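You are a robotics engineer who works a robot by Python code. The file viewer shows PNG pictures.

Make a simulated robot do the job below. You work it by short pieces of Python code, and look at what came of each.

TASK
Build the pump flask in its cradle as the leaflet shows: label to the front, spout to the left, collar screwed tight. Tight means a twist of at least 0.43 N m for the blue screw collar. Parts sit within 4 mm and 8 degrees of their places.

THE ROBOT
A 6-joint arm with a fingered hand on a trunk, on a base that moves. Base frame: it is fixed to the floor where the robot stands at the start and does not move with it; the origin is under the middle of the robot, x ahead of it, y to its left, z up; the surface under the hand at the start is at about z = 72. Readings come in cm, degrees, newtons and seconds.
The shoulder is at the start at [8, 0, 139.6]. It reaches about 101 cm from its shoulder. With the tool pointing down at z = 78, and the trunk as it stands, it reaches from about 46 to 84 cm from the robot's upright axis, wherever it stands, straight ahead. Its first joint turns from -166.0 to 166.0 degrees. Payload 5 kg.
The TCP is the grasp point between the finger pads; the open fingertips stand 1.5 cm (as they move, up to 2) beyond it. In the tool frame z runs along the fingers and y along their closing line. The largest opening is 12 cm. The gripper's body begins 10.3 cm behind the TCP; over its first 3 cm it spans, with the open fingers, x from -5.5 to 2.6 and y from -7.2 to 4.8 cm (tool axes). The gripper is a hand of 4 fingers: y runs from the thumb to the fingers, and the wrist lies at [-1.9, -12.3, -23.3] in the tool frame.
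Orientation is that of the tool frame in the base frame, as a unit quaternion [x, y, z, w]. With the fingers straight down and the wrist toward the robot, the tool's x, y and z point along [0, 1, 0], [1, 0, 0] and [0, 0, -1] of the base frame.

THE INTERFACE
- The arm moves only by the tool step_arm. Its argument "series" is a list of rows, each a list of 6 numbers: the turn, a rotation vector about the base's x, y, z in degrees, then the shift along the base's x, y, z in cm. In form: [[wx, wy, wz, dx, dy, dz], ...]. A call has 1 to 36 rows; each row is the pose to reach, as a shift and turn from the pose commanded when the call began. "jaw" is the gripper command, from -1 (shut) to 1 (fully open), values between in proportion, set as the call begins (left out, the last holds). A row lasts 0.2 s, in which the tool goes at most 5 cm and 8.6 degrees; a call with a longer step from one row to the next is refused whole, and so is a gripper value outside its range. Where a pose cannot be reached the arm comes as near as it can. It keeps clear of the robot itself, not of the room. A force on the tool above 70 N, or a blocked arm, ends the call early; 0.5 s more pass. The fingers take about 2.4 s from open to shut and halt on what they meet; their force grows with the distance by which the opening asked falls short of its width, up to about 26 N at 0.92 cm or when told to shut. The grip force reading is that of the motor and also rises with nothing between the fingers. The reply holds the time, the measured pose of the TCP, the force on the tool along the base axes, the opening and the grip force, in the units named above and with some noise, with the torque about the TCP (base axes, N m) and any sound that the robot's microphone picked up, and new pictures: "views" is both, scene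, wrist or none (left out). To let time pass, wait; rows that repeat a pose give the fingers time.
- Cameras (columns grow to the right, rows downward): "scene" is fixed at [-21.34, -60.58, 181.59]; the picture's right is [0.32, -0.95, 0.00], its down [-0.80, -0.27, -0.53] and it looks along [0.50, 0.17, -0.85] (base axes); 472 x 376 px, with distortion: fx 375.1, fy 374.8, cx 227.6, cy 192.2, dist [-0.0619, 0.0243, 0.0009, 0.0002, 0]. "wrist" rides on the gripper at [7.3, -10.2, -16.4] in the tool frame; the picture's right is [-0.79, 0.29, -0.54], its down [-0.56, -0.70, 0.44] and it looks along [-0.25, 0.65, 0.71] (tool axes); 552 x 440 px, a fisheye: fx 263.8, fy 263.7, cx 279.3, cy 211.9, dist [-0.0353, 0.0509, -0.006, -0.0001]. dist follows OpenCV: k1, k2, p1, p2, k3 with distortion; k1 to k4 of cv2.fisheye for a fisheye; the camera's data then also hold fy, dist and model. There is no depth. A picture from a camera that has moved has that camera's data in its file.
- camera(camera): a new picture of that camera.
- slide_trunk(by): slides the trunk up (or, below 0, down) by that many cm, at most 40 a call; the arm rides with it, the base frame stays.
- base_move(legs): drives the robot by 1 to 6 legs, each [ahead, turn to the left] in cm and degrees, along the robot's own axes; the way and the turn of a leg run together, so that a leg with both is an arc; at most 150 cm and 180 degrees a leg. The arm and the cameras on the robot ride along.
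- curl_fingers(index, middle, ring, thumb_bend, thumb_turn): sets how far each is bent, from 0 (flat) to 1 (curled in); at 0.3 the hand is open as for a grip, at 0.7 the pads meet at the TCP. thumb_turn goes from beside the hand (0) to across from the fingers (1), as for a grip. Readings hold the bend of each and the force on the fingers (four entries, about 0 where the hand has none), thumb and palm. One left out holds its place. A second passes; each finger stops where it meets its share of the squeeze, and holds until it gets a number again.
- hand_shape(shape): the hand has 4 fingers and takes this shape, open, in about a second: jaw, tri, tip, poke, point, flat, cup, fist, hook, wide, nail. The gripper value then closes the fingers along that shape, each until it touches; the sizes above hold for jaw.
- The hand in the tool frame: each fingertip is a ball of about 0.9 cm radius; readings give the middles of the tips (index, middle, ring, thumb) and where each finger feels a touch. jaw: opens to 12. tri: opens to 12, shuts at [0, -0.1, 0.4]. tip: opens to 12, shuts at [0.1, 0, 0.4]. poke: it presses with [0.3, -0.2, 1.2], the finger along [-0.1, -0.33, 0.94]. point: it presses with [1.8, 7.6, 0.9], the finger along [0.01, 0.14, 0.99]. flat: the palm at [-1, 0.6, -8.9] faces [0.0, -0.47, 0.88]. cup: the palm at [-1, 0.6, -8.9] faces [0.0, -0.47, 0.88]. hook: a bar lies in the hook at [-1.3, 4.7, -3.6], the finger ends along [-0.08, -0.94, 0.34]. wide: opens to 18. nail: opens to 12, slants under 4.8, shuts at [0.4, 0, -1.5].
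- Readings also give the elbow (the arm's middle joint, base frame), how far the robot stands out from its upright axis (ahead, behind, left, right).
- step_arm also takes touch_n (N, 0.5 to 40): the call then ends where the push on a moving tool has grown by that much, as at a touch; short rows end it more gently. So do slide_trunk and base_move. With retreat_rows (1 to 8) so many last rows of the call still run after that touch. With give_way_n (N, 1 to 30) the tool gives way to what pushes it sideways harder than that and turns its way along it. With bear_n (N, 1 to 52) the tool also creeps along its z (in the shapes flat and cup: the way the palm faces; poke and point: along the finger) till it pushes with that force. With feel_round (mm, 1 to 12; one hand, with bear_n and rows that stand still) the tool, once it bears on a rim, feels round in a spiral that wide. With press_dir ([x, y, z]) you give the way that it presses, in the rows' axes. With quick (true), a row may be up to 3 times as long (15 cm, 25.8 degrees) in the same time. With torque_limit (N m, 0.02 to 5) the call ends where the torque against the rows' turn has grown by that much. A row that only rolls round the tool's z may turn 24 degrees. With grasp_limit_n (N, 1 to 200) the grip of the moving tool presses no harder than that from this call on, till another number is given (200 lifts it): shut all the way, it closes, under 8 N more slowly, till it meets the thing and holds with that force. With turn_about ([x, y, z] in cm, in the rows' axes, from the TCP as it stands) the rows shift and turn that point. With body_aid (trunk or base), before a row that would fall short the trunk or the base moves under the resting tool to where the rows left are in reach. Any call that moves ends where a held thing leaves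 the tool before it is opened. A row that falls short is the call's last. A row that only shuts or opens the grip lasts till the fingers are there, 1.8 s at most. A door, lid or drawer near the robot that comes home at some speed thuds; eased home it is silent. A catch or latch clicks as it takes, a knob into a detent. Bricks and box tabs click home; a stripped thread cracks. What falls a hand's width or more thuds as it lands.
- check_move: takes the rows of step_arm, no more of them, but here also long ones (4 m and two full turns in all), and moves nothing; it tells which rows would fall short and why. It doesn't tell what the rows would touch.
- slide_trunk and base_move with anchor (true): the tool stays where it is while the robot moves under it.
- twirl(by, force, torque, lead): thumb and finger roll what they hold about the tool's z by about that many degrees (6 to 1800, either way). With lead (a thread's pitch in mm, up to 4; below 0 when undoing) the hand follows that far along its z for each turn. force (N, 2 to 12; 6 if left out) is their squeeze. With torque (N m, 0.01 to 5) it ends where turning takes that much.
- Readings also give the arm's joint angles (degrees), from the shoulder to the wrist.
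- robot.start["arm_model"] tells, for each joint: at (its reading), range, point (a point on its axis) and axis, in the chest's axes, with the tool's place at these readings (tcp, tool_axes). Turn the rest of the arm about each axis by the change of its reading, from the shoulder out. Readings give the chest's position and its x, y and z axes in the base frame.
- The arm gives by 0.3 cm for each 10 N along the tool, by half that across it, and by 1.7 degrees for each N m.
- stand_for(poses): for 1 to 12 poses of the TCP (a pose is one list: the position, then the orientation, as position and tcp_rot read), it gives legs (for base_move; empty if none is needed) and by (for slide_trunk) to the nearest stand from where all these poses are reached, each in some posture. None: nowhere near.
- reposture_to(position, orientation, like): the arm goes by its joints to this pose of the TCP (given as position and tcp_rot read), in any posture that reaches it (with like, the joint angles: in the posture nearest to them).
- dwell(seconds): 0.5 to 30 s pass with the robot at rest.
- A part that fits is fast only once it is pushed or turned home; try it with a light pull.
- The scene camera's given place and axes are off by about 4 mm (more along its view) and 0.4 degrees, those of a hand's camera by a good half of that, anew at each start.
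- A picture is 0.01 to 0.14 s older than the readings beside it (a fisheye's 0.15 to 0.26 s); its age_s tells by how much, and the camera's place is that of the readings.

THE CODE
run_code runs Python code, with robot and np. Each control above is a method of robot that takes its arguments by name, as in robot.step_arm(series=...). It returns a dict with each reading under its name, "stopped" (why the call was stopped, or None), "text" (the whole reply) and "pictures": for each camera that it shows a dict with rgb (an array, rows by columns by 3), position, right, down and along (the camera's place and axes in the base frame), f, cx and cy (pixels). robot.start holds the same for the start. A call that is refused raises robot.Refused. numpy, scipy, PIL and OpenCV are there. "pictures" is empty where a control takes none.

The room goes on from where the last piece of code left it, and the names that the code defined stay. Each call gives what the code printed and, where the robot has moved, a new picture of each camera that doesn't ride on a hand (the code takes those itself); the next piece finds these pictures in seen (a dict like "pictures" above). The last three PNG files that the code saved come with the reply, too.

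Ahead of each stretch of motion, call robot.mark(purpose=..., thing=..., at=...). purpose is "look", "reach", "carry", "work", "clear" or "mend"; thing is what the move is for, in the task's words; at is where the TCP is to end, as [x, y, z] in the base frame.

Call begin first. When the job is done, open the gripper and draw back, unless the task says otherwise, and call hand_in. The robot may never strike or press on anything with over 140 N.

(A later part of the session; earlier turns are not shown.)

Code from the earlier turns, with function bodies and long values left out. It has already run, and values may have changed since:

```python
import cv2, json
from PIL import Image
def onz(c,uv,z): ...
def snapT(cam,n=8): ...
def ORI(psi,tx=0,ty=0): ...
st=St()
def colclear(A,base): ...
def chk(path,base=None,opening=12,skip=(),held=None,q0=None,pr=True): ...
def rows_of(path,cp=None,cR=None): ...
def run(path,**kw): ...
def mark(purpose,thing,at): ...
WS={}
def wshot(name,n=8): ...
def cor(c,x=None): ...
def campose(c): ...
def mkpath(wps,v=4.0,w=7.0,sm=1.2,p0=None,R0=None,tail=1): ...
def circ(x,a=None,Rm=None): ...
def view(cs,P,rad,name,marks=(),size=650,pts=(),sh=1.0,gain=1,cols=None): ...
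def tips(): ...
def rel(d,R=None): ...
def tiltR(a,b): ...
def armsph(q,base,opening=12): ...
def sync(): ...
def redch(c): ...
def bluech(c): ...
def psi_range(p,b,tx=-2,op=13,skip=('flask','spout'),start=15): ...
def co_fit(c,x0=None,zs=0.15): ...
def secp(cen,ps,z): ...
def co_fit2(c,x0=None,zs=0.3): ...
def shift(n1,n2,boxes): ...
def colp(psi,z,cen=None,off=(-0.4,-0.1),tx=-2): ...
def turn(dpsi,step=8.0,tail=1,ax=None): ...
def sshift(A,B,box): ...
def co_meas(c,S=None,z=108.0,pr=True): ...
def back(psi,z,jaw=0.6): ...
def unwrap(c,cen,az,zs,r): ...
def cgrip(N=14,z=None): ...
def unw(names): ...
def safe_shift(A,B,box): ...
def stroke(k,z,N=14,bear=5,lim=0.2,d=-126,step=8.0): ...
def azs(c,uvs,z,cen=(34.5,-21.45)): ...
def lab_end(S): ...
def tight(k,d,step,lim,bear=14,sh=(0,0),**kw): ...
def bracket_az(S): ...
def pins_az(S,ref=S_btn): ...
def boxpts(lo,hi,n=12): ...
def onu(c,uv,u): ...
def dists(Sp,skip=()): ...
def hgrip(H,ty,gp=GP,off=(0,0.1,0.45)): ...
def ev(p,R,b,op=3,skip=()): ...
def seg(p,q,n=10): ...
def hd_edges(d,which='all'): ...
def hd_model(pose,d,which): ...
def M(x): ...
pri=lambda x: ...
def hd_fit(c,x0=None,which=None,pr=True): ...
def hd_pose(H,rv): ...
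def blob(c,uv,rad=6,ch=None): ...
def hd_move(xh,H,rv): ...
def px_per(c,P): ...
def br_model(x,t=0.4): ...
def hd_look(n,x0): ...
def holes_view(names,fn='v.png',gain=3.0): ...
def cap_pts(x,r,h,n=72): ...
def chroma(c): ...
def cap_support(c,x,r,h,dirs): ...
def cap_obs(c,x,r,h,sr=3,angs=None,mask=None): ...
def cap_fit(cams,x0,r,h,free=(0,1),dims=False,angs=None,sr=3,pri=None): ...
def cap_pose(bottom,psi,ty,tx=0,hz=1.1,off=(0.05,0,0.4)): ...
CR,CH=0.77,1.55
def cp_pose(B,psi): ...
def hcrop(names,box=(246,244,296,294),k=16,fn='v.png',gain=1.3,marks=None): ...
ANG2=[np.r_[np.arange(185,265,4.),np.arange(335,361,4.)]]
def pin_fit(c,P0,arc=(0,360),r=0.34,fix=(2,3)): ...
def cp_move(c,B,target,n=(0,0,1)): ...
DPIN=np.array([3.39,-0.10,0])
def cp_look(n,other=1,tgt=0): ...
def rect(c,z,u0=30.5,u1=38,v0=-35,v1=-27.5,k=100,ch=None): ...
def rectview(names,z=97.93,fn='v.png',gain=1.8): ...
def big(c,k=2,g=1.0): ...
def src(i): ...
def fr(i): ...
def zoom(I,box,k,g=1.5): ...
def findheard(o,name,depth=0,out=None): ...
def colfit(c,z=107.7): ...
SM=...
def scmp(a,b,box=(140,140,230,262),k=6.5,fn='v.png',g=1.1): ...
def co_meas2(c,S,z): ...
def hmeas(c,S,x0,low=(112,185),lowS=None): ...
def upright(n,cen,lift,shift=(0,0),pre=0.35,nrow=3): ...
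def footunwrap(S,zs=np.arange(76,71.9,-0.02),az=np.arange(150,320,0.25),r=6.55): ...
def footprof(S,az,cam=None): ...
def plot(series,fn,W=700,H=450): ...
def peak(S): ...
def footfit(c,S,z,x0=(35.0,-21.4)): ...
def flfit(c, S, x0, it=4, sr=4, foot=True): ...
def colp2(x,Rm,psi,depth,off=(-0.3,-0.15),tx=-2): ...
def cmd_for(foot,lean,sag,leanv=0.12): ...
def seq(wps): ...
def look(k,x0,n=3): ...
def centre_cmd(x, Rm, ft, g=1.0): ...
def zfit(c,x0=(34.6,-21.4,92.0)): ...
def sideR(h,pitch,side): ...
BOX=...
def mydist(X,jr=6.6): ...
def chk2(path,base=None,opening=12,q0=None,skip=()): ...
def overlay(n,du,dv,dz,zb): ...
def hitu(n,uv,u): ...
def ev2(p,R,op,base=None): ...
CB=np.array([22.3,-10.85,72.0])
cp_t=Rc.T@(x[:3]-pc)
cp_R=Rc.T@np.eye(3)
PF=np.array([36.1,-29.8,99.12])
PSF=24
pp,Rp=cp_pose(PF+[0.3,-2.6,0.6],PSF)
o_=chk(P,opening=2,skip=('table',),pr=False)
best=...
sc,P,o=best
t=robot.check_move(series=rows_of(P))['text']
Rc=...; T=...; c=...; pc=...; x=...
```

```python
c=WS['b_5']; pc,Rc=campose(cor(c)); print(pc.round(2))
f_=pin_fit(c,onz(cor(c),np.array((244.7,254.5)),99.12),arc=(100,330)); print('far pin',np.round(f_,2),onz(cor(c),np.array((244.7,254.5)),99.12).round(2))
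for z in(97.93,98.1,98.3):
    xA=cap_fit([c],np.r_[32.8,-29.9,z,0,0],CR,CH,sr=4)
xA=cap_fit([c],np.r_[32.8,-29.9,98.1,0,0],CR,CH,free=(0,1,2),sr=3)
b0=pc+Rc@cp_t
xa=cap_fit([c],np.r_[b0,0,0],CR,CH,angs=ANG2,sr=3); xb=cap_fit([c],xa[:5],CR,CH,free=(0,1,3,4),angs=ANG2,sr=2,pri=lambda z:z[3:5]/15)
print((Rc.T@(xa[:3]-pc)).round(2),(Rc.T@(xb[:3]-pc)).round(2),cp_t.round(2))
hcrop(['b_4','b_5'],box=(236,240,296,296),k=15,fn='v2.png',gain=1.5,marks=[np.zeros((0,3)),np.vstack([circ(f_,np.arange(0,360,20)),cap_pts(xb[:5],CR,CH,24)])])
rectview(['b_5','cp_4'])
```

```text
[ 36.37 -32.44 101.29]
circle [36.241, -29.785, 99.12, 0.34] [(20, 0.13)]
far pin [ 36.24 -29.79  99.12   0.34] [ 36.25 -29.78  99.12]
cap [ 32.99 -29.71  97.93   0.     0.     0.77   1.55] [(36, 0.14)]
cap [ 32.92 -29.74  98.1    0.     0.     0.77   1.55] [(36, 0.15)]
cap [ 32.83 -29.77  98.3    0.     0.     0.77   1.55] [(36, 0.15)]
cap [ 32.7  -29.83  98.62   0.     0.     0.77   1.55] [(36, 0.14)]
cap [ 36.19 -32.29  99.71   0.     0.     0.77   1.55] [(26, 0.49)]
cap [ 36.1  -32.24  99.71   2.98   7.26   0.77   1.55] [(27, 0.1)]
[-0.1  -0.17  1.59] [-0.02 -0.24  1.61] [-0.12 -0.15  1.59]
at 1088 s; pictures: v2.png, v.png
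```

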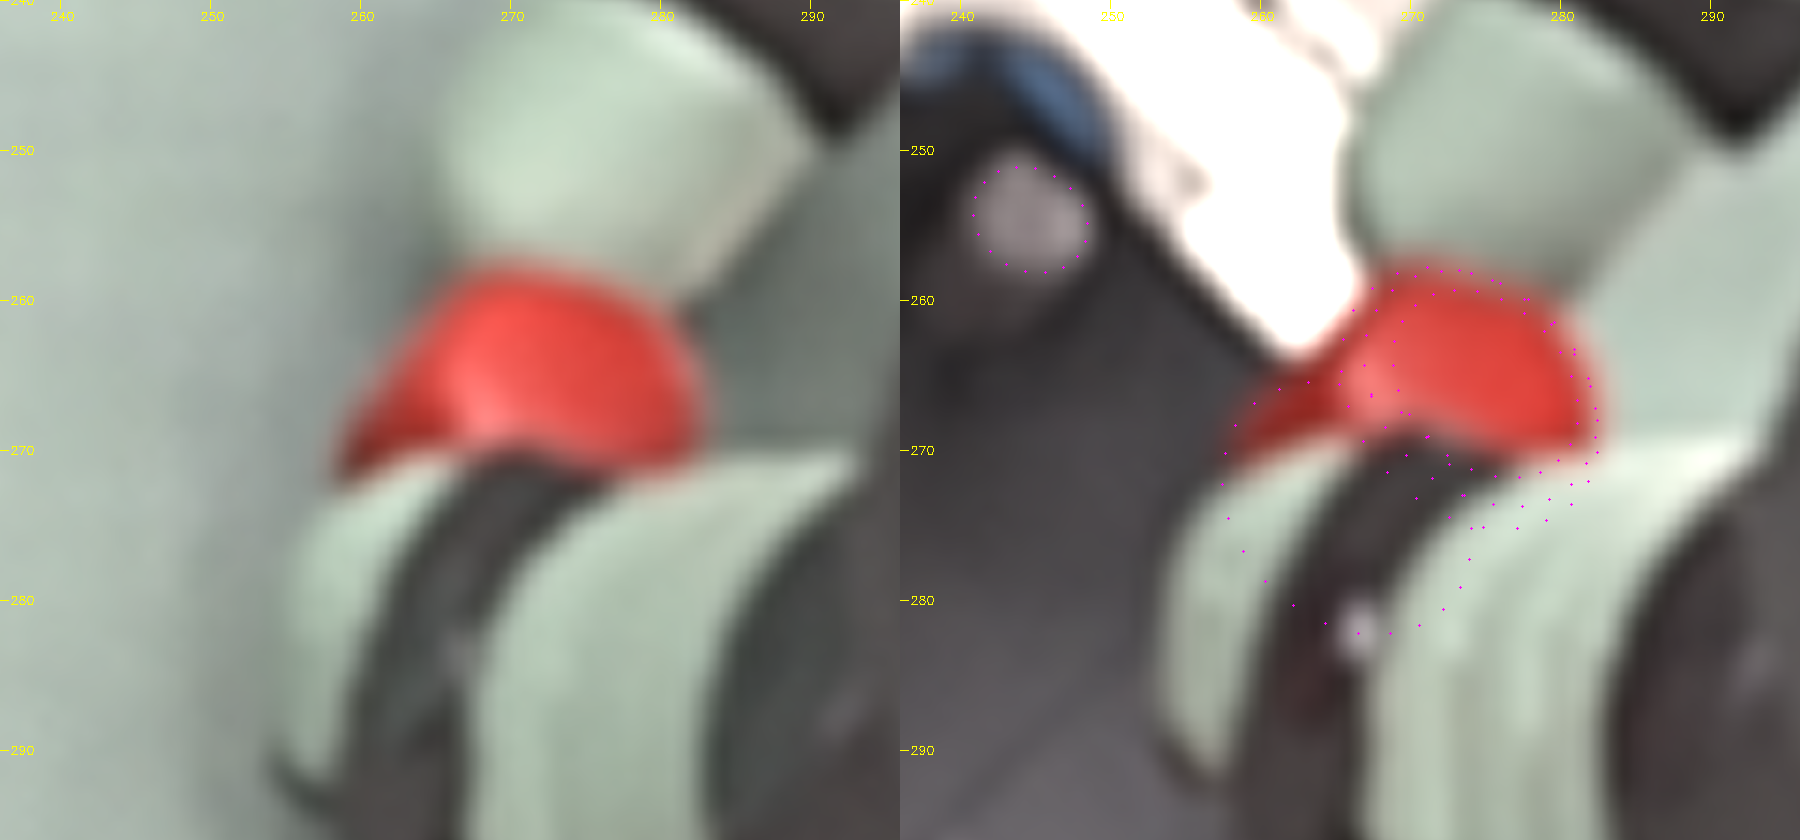

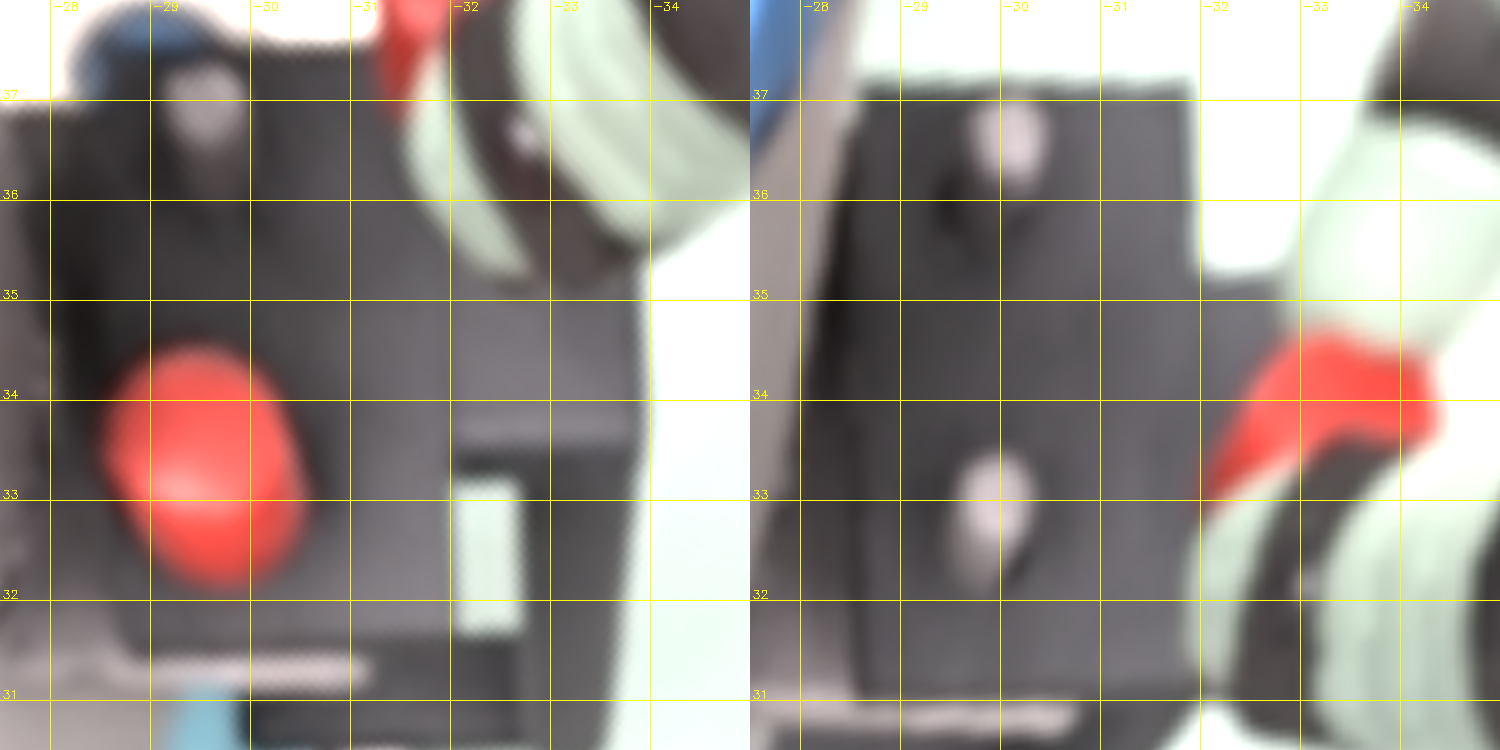

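```python
PF=np.array([36.24,-29.79,99.12]); print(tiltR(*xb[3:5])[:,2].round(3))
B=np.array([36.15,-32.27,99.71]); cp_t=Rc.T@(B-pc)
nrm=tiltR(*(xb[3:5]*0.3))[:,2]
p1,R1=cp_move(c,B,PF+[0,0,0.25],n=nrm); print((p1-st.cp).round(2),ev2(p1,R1,1.6),ev2(p1-[0,0,1.4],R1,1.6))
P=mkpath([(p1+[0,-0.5,0.15],R1,0.8),(p1,R1,0.4)],v=0.8,w=2,tail=2)
r=run(P,touch_n=2.5); T=tips()
c,xa,xb=cp_look('b_6')
xA=cap_fit([c],np.r_[32.87,-29.75,98.2,0,0],CR,CH,sr=4); print('pin by cap A',(xA[:2]+[3.37,-0.04]).round(2))
rectview(['b_5','b_6']); hcrop(['b_6'],box=(226,232,306,308),k=12,fn='v2.png',gain=1.6,marks=[np.vstack([circ(np.r_[PF,0.34],np.arange(0,360,20)),cap_pts(xb[:5],CR,CH,24)])])
```

```text
[ 0.13 -0.05  0.99]
[ 0.03  2.5  -0.33] [4, 18, 111, 26, -95, -15] c7 [('top', 0.7), ('capA', 0.8), ('hplate', 1.8)] [4, 17, 110, 26, -93, -16] c7 [('hplate', 0.4), ('capA', 0.6), ('top', 0.7)]
t1089.8 p [ 36.39 -29.84 100.92] psi 24.0 z [-0.012, 0.19, -0.982] F [-0.06  0.51 -0.3 ] M [ 0.    0.   -0.02] w 1.27 g 9.1 ff [7.9, 0.0, 0.0, 0.0, 7.8, 0.0] stop: None | []
tips tool [[0.23, 1.25, 0.47], [-1.09, -0.22, -7.05], [-3.27, -0.5, -7.83], [0.01, -1.63, 0.33]]
tips world [[37.46, -29.02, 100.6], [36.74, -32.22, 107.65], [37.39, -34.43, 108.01], [34.92, -30.41, 100.5]]
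cap [ 36.16 -29.74  99.47   0.     0.     0.77   1.55] [(19, 0.46)]
cap [ 36.16 -29.68  99.47   3.11   0.68   0.77   1.55] [(20, 0.2)]
normal [ 0.01 -0.05  1.  ]
cap [ 32.89 -29.7   98.2    0.     0.     0.77   1.55] [(36, 0.18)]
pin by cap A [ 36.26 -29.74]
at 1090 s; pictures: scene, v.png, v2.png
```

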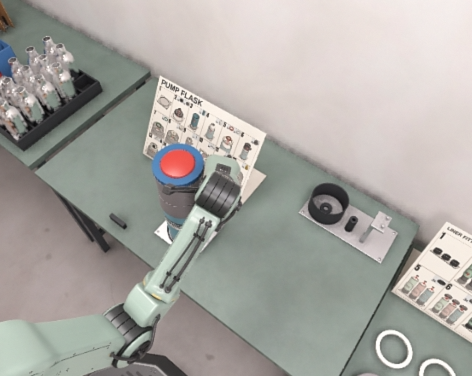

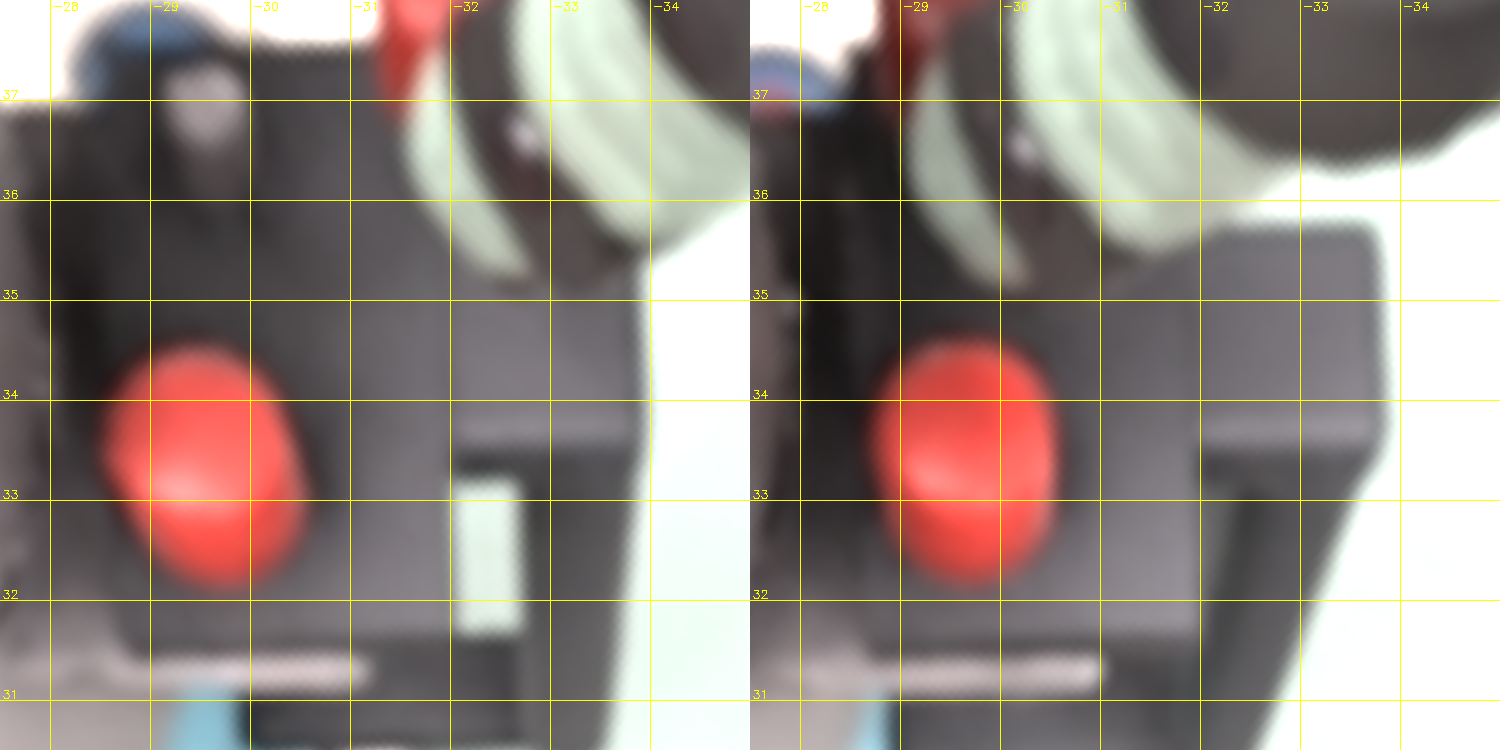

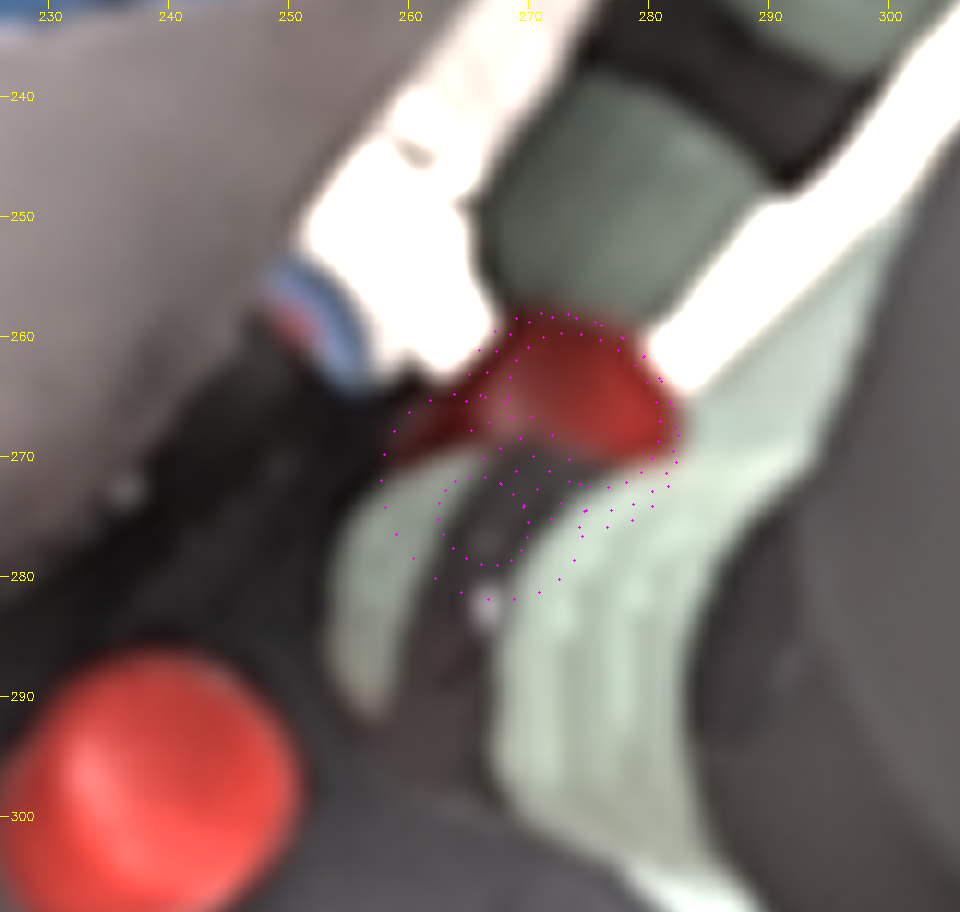

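```python
p0=st.p.copy(); P20=p0.copy(); d=np.array([0.08,-0.04,0])
r=run([rel(d+[0,0,-z]) for z in(0.05,0.18,0.3,0.42,0.55,0.7,0.85,1.0,1.15,1.3,1.42,1.54)],touch_n=2.5); print((st.p-p0).round(2)); T=tips()
if r['stopped']: sync()
c,xa,xb=cp_look('b_7')
xA=cap_fit([c],np.r_[32.87,-29.75,98.2,0,0],CR,CH,sr=4); print('pin by cap A',(xA[:2]+[3.37,-0.04]).round(2))
rectview(['b_6','b_7']); hcrop(['b_6','b_7'],box=(236,236,296,300),k=14,fn='v2.png',gain=1.8)
```

```text
t1092.5 p [ 36.46 -29.93  99.83] psi 24.0 z [-0.005, 0.181, -0.984] F [-1.13  0.58  0.4 ] M [0.01 0.03 0.01] w 1.33 g 9.2 ff [7.6, 0.0, 0.1, 0.0, 8.1, 0.1] stop: stopped in row 11: the force on the tool changed by as much as was asked; the commanded pose now lies on the row's line, as far along as the tool got | []
[ 0.07 -0.08 -1.09]
tips tool [[0.3, 1.33, 0.36], [-1.09, -0.22, -7.05], [-3.27, -0.5, -7.83], [0.01, -1.65, 0.33]]
tips world [[37.57, -29.06, 99.65], [36.77, -32.28, 106.59], [37.41, -34.49, 106.98], [34.98, -30.54, 99.42]]
cap [ 36.2  -29.81  98.42   0.     0.     0.77   1.55] [(23, 0.52)]
cap [ 36.2  -29.7   98.42   6.88   1.29   0.77   1.55] [(26, 0.1)]
normal [ 0.02 -0.12  0.99]
cap [ 32.97 -29.76  98.2    0.     0.     0.77   1.55] [(36, 0.13)]
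pin by cap A [ 36.34 -29.8 ]
at 1092 s; pictures: scene, v.png, v2.png
```

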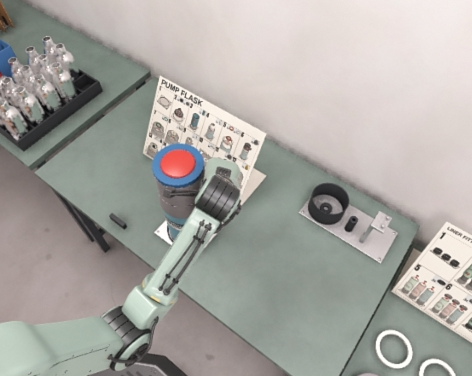

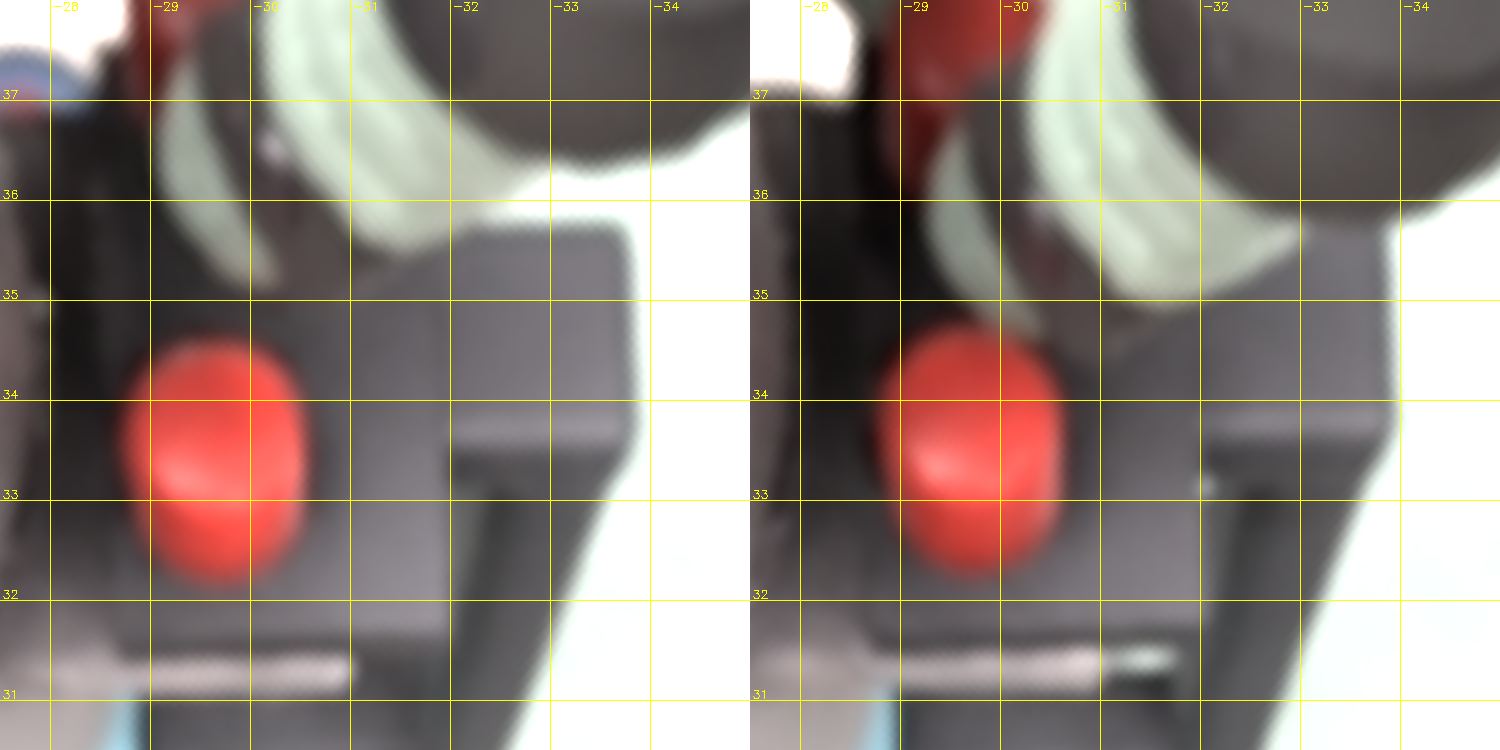

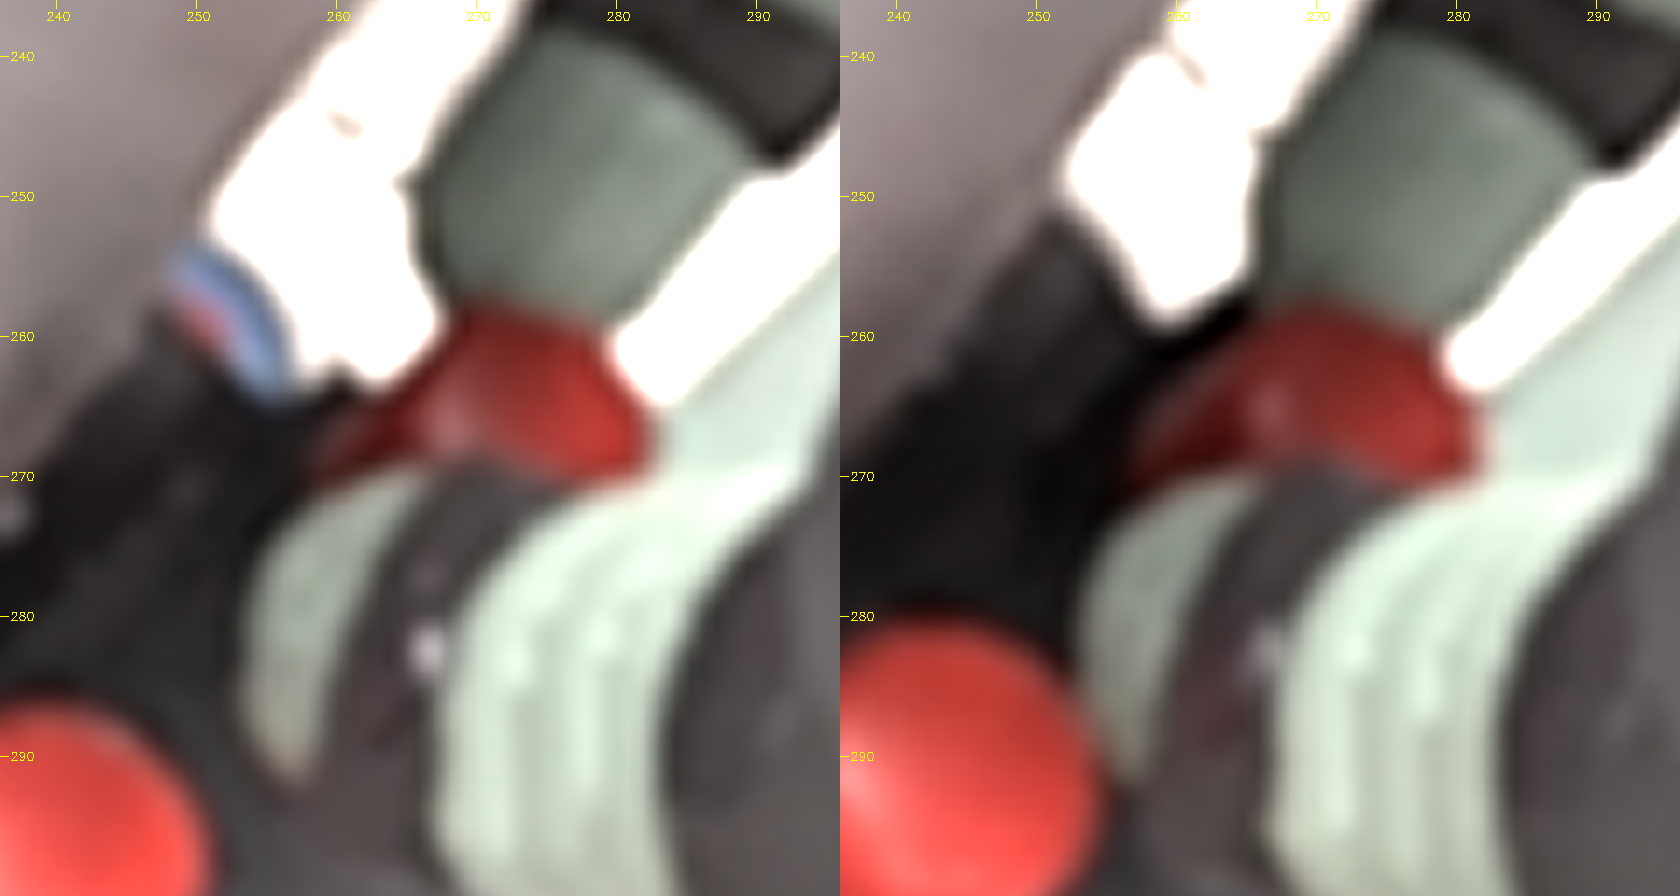

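```python
P_B=st.p.copy(); R_B=st.R.copy(); CP_B=st.cp.copy(); CR_B=st.cR.copy()
mark('clear','red cap',st.p+[0,0,1.9])
r=run([rel([0,0,0])],jaw=-0.7); T=tips()
if max(st.r['finger forces'])>1.0:
    r=run([rel([0,0,0])]*2); T=tips()
TIPC=np.array([0.1,0.0,0.43])
def tip_pose(C,psi,ty=12,tx=-2.5):
    R=ORI(psi,tx,ty); return np.array(C)-R@TIPC,R
BOX['capA']=((32.15,-30.5,97.7),(33.7,-29.0,99.6)); BOX['capB']=((35.5,-30.55,97.7),(37.05,-29.0,99.6))
for ps in(-10,0,10): print(ps,ev2(*tip_pose([34.6,-31.45,98.8],ps),0.1),ev2(*tip_pose([32.93,-29.76,100.6],ps),0.1),ev2(*tip_pose([36.27,-29.78,100.6],ps),0.1))
if max(st.r['finger forces'])<1.0:
    r=run([rel([0,-0.02*i,z]) for i,z in enumerate((0.3,0.8,1.4,1.8,1.95))],touch_n=4); T=tips()
    c=wshot('b_8',16)
    xA=cap_fit([c],np.r_[32.9,-29.75,98.25,0,0],CR,CH,sr=4)
    xB=cap_fit([c],np.r_[36.27,-29.78,98.25,0,0],CR,CH,sr=4,angs=ANG2)
    view([c],np.array([35,-30,99.5]),4,'v.png',size=900,gain=1.6,marks=np.vstack([cap_pts(xA[:5],CR,CH,24),cap_pts(xB[:5],CR,CH,24),T]))
```

```text
t1093.3 p [ 36.64 -30.06  99.71] psi 24.0 z [-0.005, 0.181, -0.984] F [-0.89 -0.5  -0.4 ] M [-0.03  0.02 -0.01] w 1.68 g 0.1 ff [0.1, 0.0, 0.1, 0.1, 0.3, 0.1] stop: None | []
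tips tool [[0.37, 1.46, 0.5], [-1.09, -0.22, -7.05], [-3.27, -0.5, -7.83], [0.07, -1.92, 0.31]]
tips world [[37.78, -29.02, 99.44], [36.89, -32.38, 106.5], [37.53, -34.59, 106.89], [34.82, -30.7, 99.34]]
-10 [-2, 10, 120, 1, -90, 16] c7 [('capA', -0.1), ('capB', 0.1), ('hplate', 0.1)] [-5, 10, 124, 0, -93, 18] c7 [('capA', 0.1), ('top', 0.7), ('capB', 1.0)] [-4, 14, 119, 0, -92, 17] c7 [('capB', 0.1), ('top', 0.4), ('capA', 1.0)]
0 [0, 11, 119, 10, -90, 6] c7 [('capB', -0.0), ('capA', 0.1), ('hplate', 0.1)] [-1, 11, 123, 9, -94, 8] c7 [('capA', 0.1), ('top', 0.5), ('capB', 1.0)] [-1, 15, 117, 9, -92, 8] c7 [('capB', 0.1), ('top', 0.6), ('capA', 1.0)]
10 [3, 13, 116, 18, -92, -3] c7 [('capB', -0.2), ('hplate', 0.1), ('capA', 0.3)] [1, 12, 120, 17, -95, 0] c7 [('capA', 0.1), ('top', 0.3), ('capB', 1.0)] [1, 16, 114, 17, -93, -1] c7 [('capB', 0.1), ('top', 0.7), ('capA', 1.0)]
t1094.8 p [ 36.53 -30.05 101.57] psi 24.0 z [-0.005, 0.181, -0.984] F [-0.03  0.1   0.2 ] M [-0.01 -0.    0.01] w 1.7 g 0.0 ff [0.1, 0.0, 0.0, 0.0, 0.0, 0.1] stop: None | []
tips tool [[0.37, 1.46, 0.5], [-1.09, -0.22, -7.05], [-3.27, -0.5, -7.83], [0.05, -2.02, 0.36]]
tips world [[37.73, -29.06, 101.3], [36.84, -32.41, 108.36], [37.48, -34.62, 108.74], [34.69, -30.78, 101.13]]
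cap [ 32.94 -29.84  98.25   0.     0.     0.77   1.55] [(36, 0.19)]
cap [ 36.3  -29.75  98.25   0.     0.     0.77   1.55] [(11, 0.14)]
at 1095 s; pictures: scene, v.png
```

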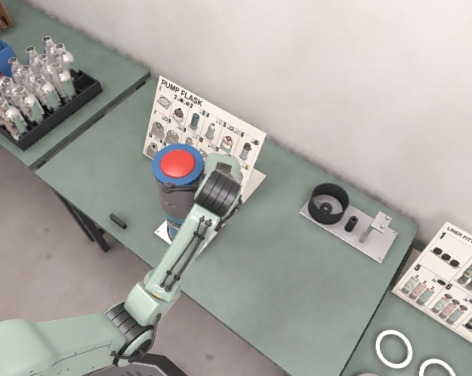

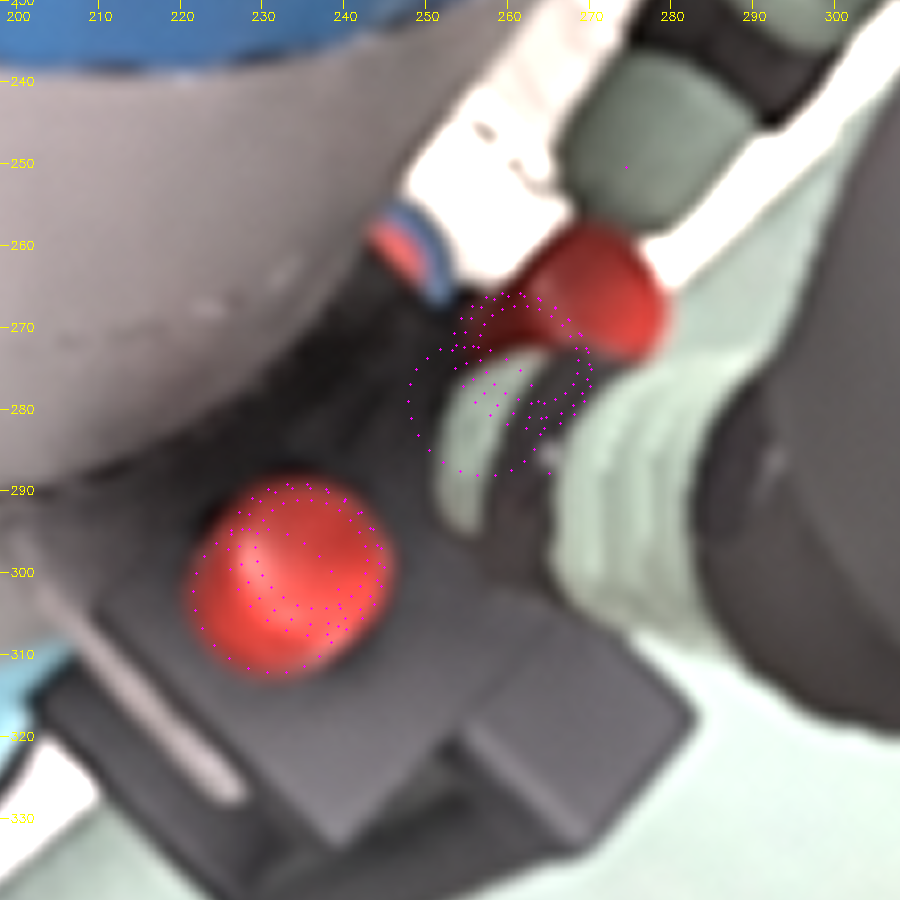

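```python
c=wshot('b_9',24); S=SM[58]=snapT('scene',24)
hcrop(['b_7','b_8','b_9'],box=(240,240,292,296),k=12,fn='v2.png',gain=2.2)
view([S,SM[57]],np.array([35,-30,99.5]),5,'v.png',size=800,gain=1.5,marks=np.vstack([cap_pts(np.r_[36.27,-29.78,98.0,0,0],CR,CH,24)]))
print(st.r['finger forces'],st.r['fingertips'],st.r.get('touches'),st.r.keys())
print(r['text'])
```

```text
[0.1, 0.0, 0.0, 0.0, 0.0, 0.1] [[0.37, 1.46, 0.5], [-1.09, -0.22, -7.05], [-3.27, -0.5, -7.83], [0.05, -2.02, 0.36]] None dict_keys(['stopped', 'text', 'clock', 'position', 'tcp_rot', 'ft_force', 'ft_torque', 'gripper_width', 'gripper_force', 'shape', 'bend', 'finger forces', 'fingertips', 'joint angles', 'elbow', "joints allow a turn about the tool's z of", 'trunk travel left (down, up)', 'robot x, y, heading', 'stands out', 'chest position', 'chest axes', 'stops so far', 'pictures'])
clock: 1094.8
position: [25.46, -39.87, 101.57]
tcp_rot: [0.664, 0.742, 0.082, -0.039]
ft_force: [0.0, 0.1, 0.2]
ft_torque: [-0.01, 0.0, 0.01]
gripper_width: 1.7
gripper_force: 0.0
shape: tip
bend: [0.66, 1.0, 1.0, 0.64, 1.0]
finger forces: [0.1, 0.0, 0.0, 0.0, 0.0, 0.1]
fingertips: [[0.37, 1.46, 0.5], [-1.09, -0.22, -7.05], [-3.27, -0.5, -7.83], [0.05, -2.02, 0.36]]
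joint angles: [4.5, 19.6, 0.0, 111.7, 26.1, -96.2, -15.1]
elbow: [-13.68, -35.96, 103.98]
joints allow a turn about the tool's z of: [80.0, -60.0]
trunk travel left (down, up): [-68.9, 15.1]
robot x, y, heading: [-37.0, -26.96, -19.0]
stands out: [69.7, 29.6, 33.8, 33.8]
chest position: [-37.06, -26.88, 140.93]
chest axes: [[0.947, -0.3211, 0.0], [0.3211, 0.947, 0.0], [0.0, 0.0, 1.0]]
stops so far: 1
at 1095 s; pictures: v2.png, v.png
```

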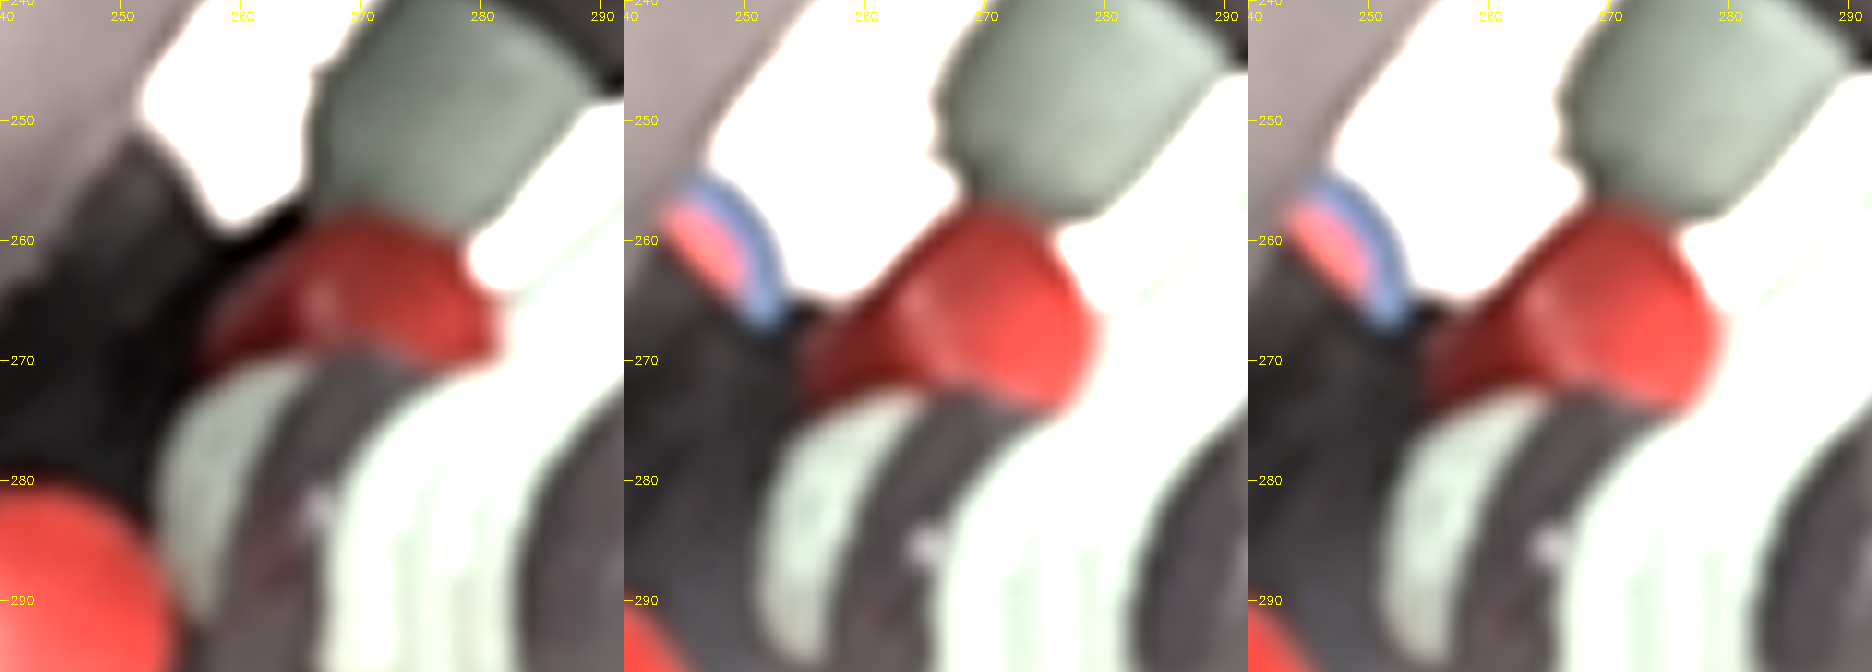

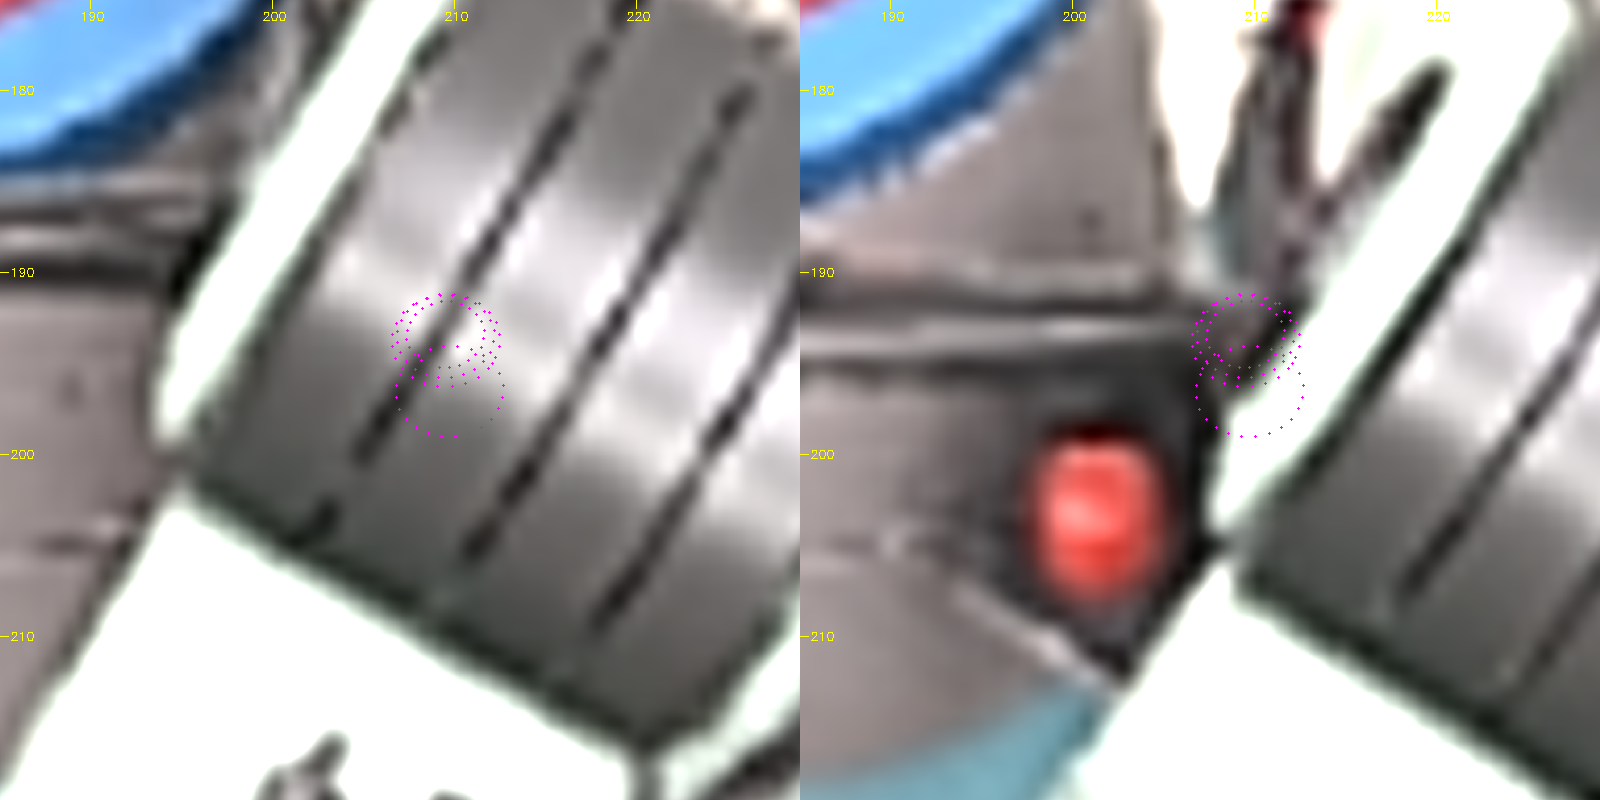

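```python
c=WS['b_9']; pc,Rc=campose(cor(c)); print('tcp',pc.round(2)); T=np.array(st.r['fingertips'])@Rc.T+pc; print(T[[0,3]].round(2))
A3=[np.r_[np.arange(180,262,4.),np.arange(315,400,4.)]]
res={}
for z in(98.8,99.1,99.4,99.7,100.0):
    top=onz(cor(c),np.array((270.3,267.3)),z+1.55); x0=np.r_[top[0],top[1],z,0,0]
    xx=cap_fit([c],x0,CR,CH,free=(0,1,3,4),angs=A3,sr=3,pri=lambda z:z[3:5]/25); res[z]=xx
    n=tiltR(*xx[3:5])[:,2]; top=xx[:3]+n*1.55
    def dcap(p):
        d=p-xx[:3]; h=d@n; rr=np.linalg.norm(d-h*n); return np.hypot(max(rr-0.55,0),max(h-1.33,0))-0.22
    print('   n',n.round(2),'dist to tips',round(dcap(T[0]),2),round(dcap(T[3]),2))
hcrop(['b_9'],box=(240,240,292,296),k=16,fn='v2.png',gain=1.8,marks=[np.vstack([cap_pts(res[99.4][:5],CR,CH,36),circ(np.r_[36.3,-29.85,99.12,0.34],np.arange(0,360,10))])])
```

```text
tcp [ 36.46 -30.15 101.8 ]
[[ 37.63 -29.14 101.47]
 [ 34.59 -30.86 101.32]]
cap [ 36.92 -29.66  98.8    7.06  20.75   0.77   1.55] [(43, 0.2)]
   n [ 0.35 -0.11  0.93] dist to tips 1.16 2.49
cap [ 36.73 -29.69  99.1    6.39  16.1    0.77   1.55] [(43, 0.18)]
   n [ 0.28 -0.11  0.95] dist to tips 0.94 2.1
cap [ 36.57 -29.72  99.4    5.9    9.2    0.77   1.55] [(43, 0.22)]
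   n [ 0.16 -0.1   0.98] dist to tips 0.75 1.72
cap [ 36.42 -29.74  99.7    5.68   3.22   0.77   1.55] [(43, 0.26)]
   n [ 0.06 -0.1   0.99] dist to tips 0.7 1.4
cap [ 36.25 -29.77 100.     4.94  -0.69   0.77   1.55] [(43, 0.32)]
   n [-0.01 -0.09  1.  ] dist to tips 0.82 1.14
at 1095 s; pictures: v2.png
```

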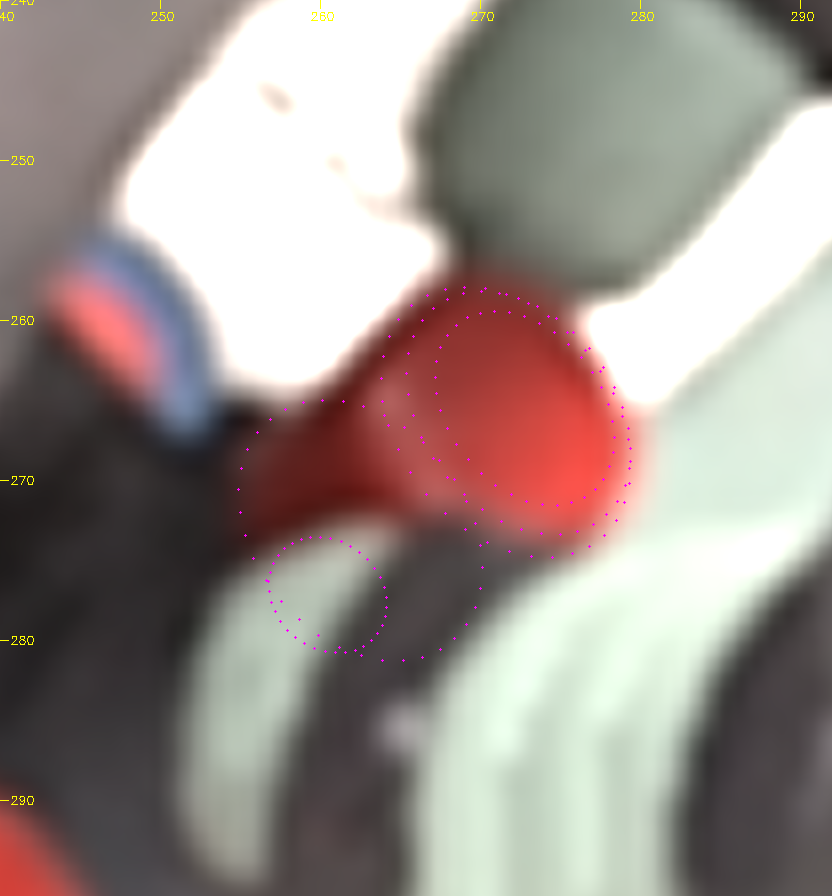

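```python
for n in('b_6','b_9'):
    I=WS[n]['rgb']; print(n,I[258,262].round(0),I[260,283].round(0),I[266,276].round(0),I[270,258].round(0),I.dtype)
def lin(c,g=2.2):
    d=dict(c); L=(c['rgb'].astype(np.float32)/255)**g; d['rgb']=L*255*3; return d
def redmap(n,box=(246,248,290,286),k=16,g=2.2):
    I=(WS[n]['rgb'].astype(np.float32)/255)**g; wb=I[255:259,258:262].reshape(-1,3).mean(0) if n in('b_6','b_8','b_9') else np.ones(3)
    G=I[...,0]-1.15*I[...,1]; G=np.clip(G,0,None); G=np.sqrt(G/G[box[1]:box[3],box[0]:box[2]].max())
    o=cv2.resize(G[box[1]:box[3],box[0]:box[2]],None,fx=k,fy=k,interpolation=cv2.INTER_CUBIC); o=cv2.applyColorMap(np.clip(o*255,0,255).astype(np.uint8),cv2.COLORMAP_TURBO)[...,::-1].copy()
    for x_ in range(250,290,5): cv2.line(o,(int((x_-box[0]+.5)*k),0),(int((x_-box[0]+.5)*k),o.shape[0]),(255,255,255),1); cv2.putText(o,str(x_),(int((x_-box[0]+.5)*k)+2,12),0,0.4,(255,255,255),1)
    for y_ in range(250,286,5): cv2.line(o,(0,int((y_-box[1]+.5)*k)),(o.shape[1],int((y_-box[1]+.5)*k)),(255,255,255),1); cv2.putText(o,str(y_),(2,int((y_-box[1]+.5)*k)-2),0,0.4,(255,255,255),1)
    return o
Image.fromarray(np.vstack([np.hstack([redmap('b_3'),redmap('b_6')]),np.hstack([redmap('b_7'),redmap('b_9')])])).save('v.png')
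hcrop(['b_6','b_9'],box=(226,232,306,320),k=11,fn='v2.png',gain=1.0)
```

```text
b_6 [250. 240. 231.] [248. 241. 234.] [96. 33. 30.] [29. 20. 20.] float32
b_9 [249. 241. 233.] [251. 245. 237.] [124.  43.  38.] [50. 19. 17.] float32
at 1095 s; pictures: v.png, v2.png
```

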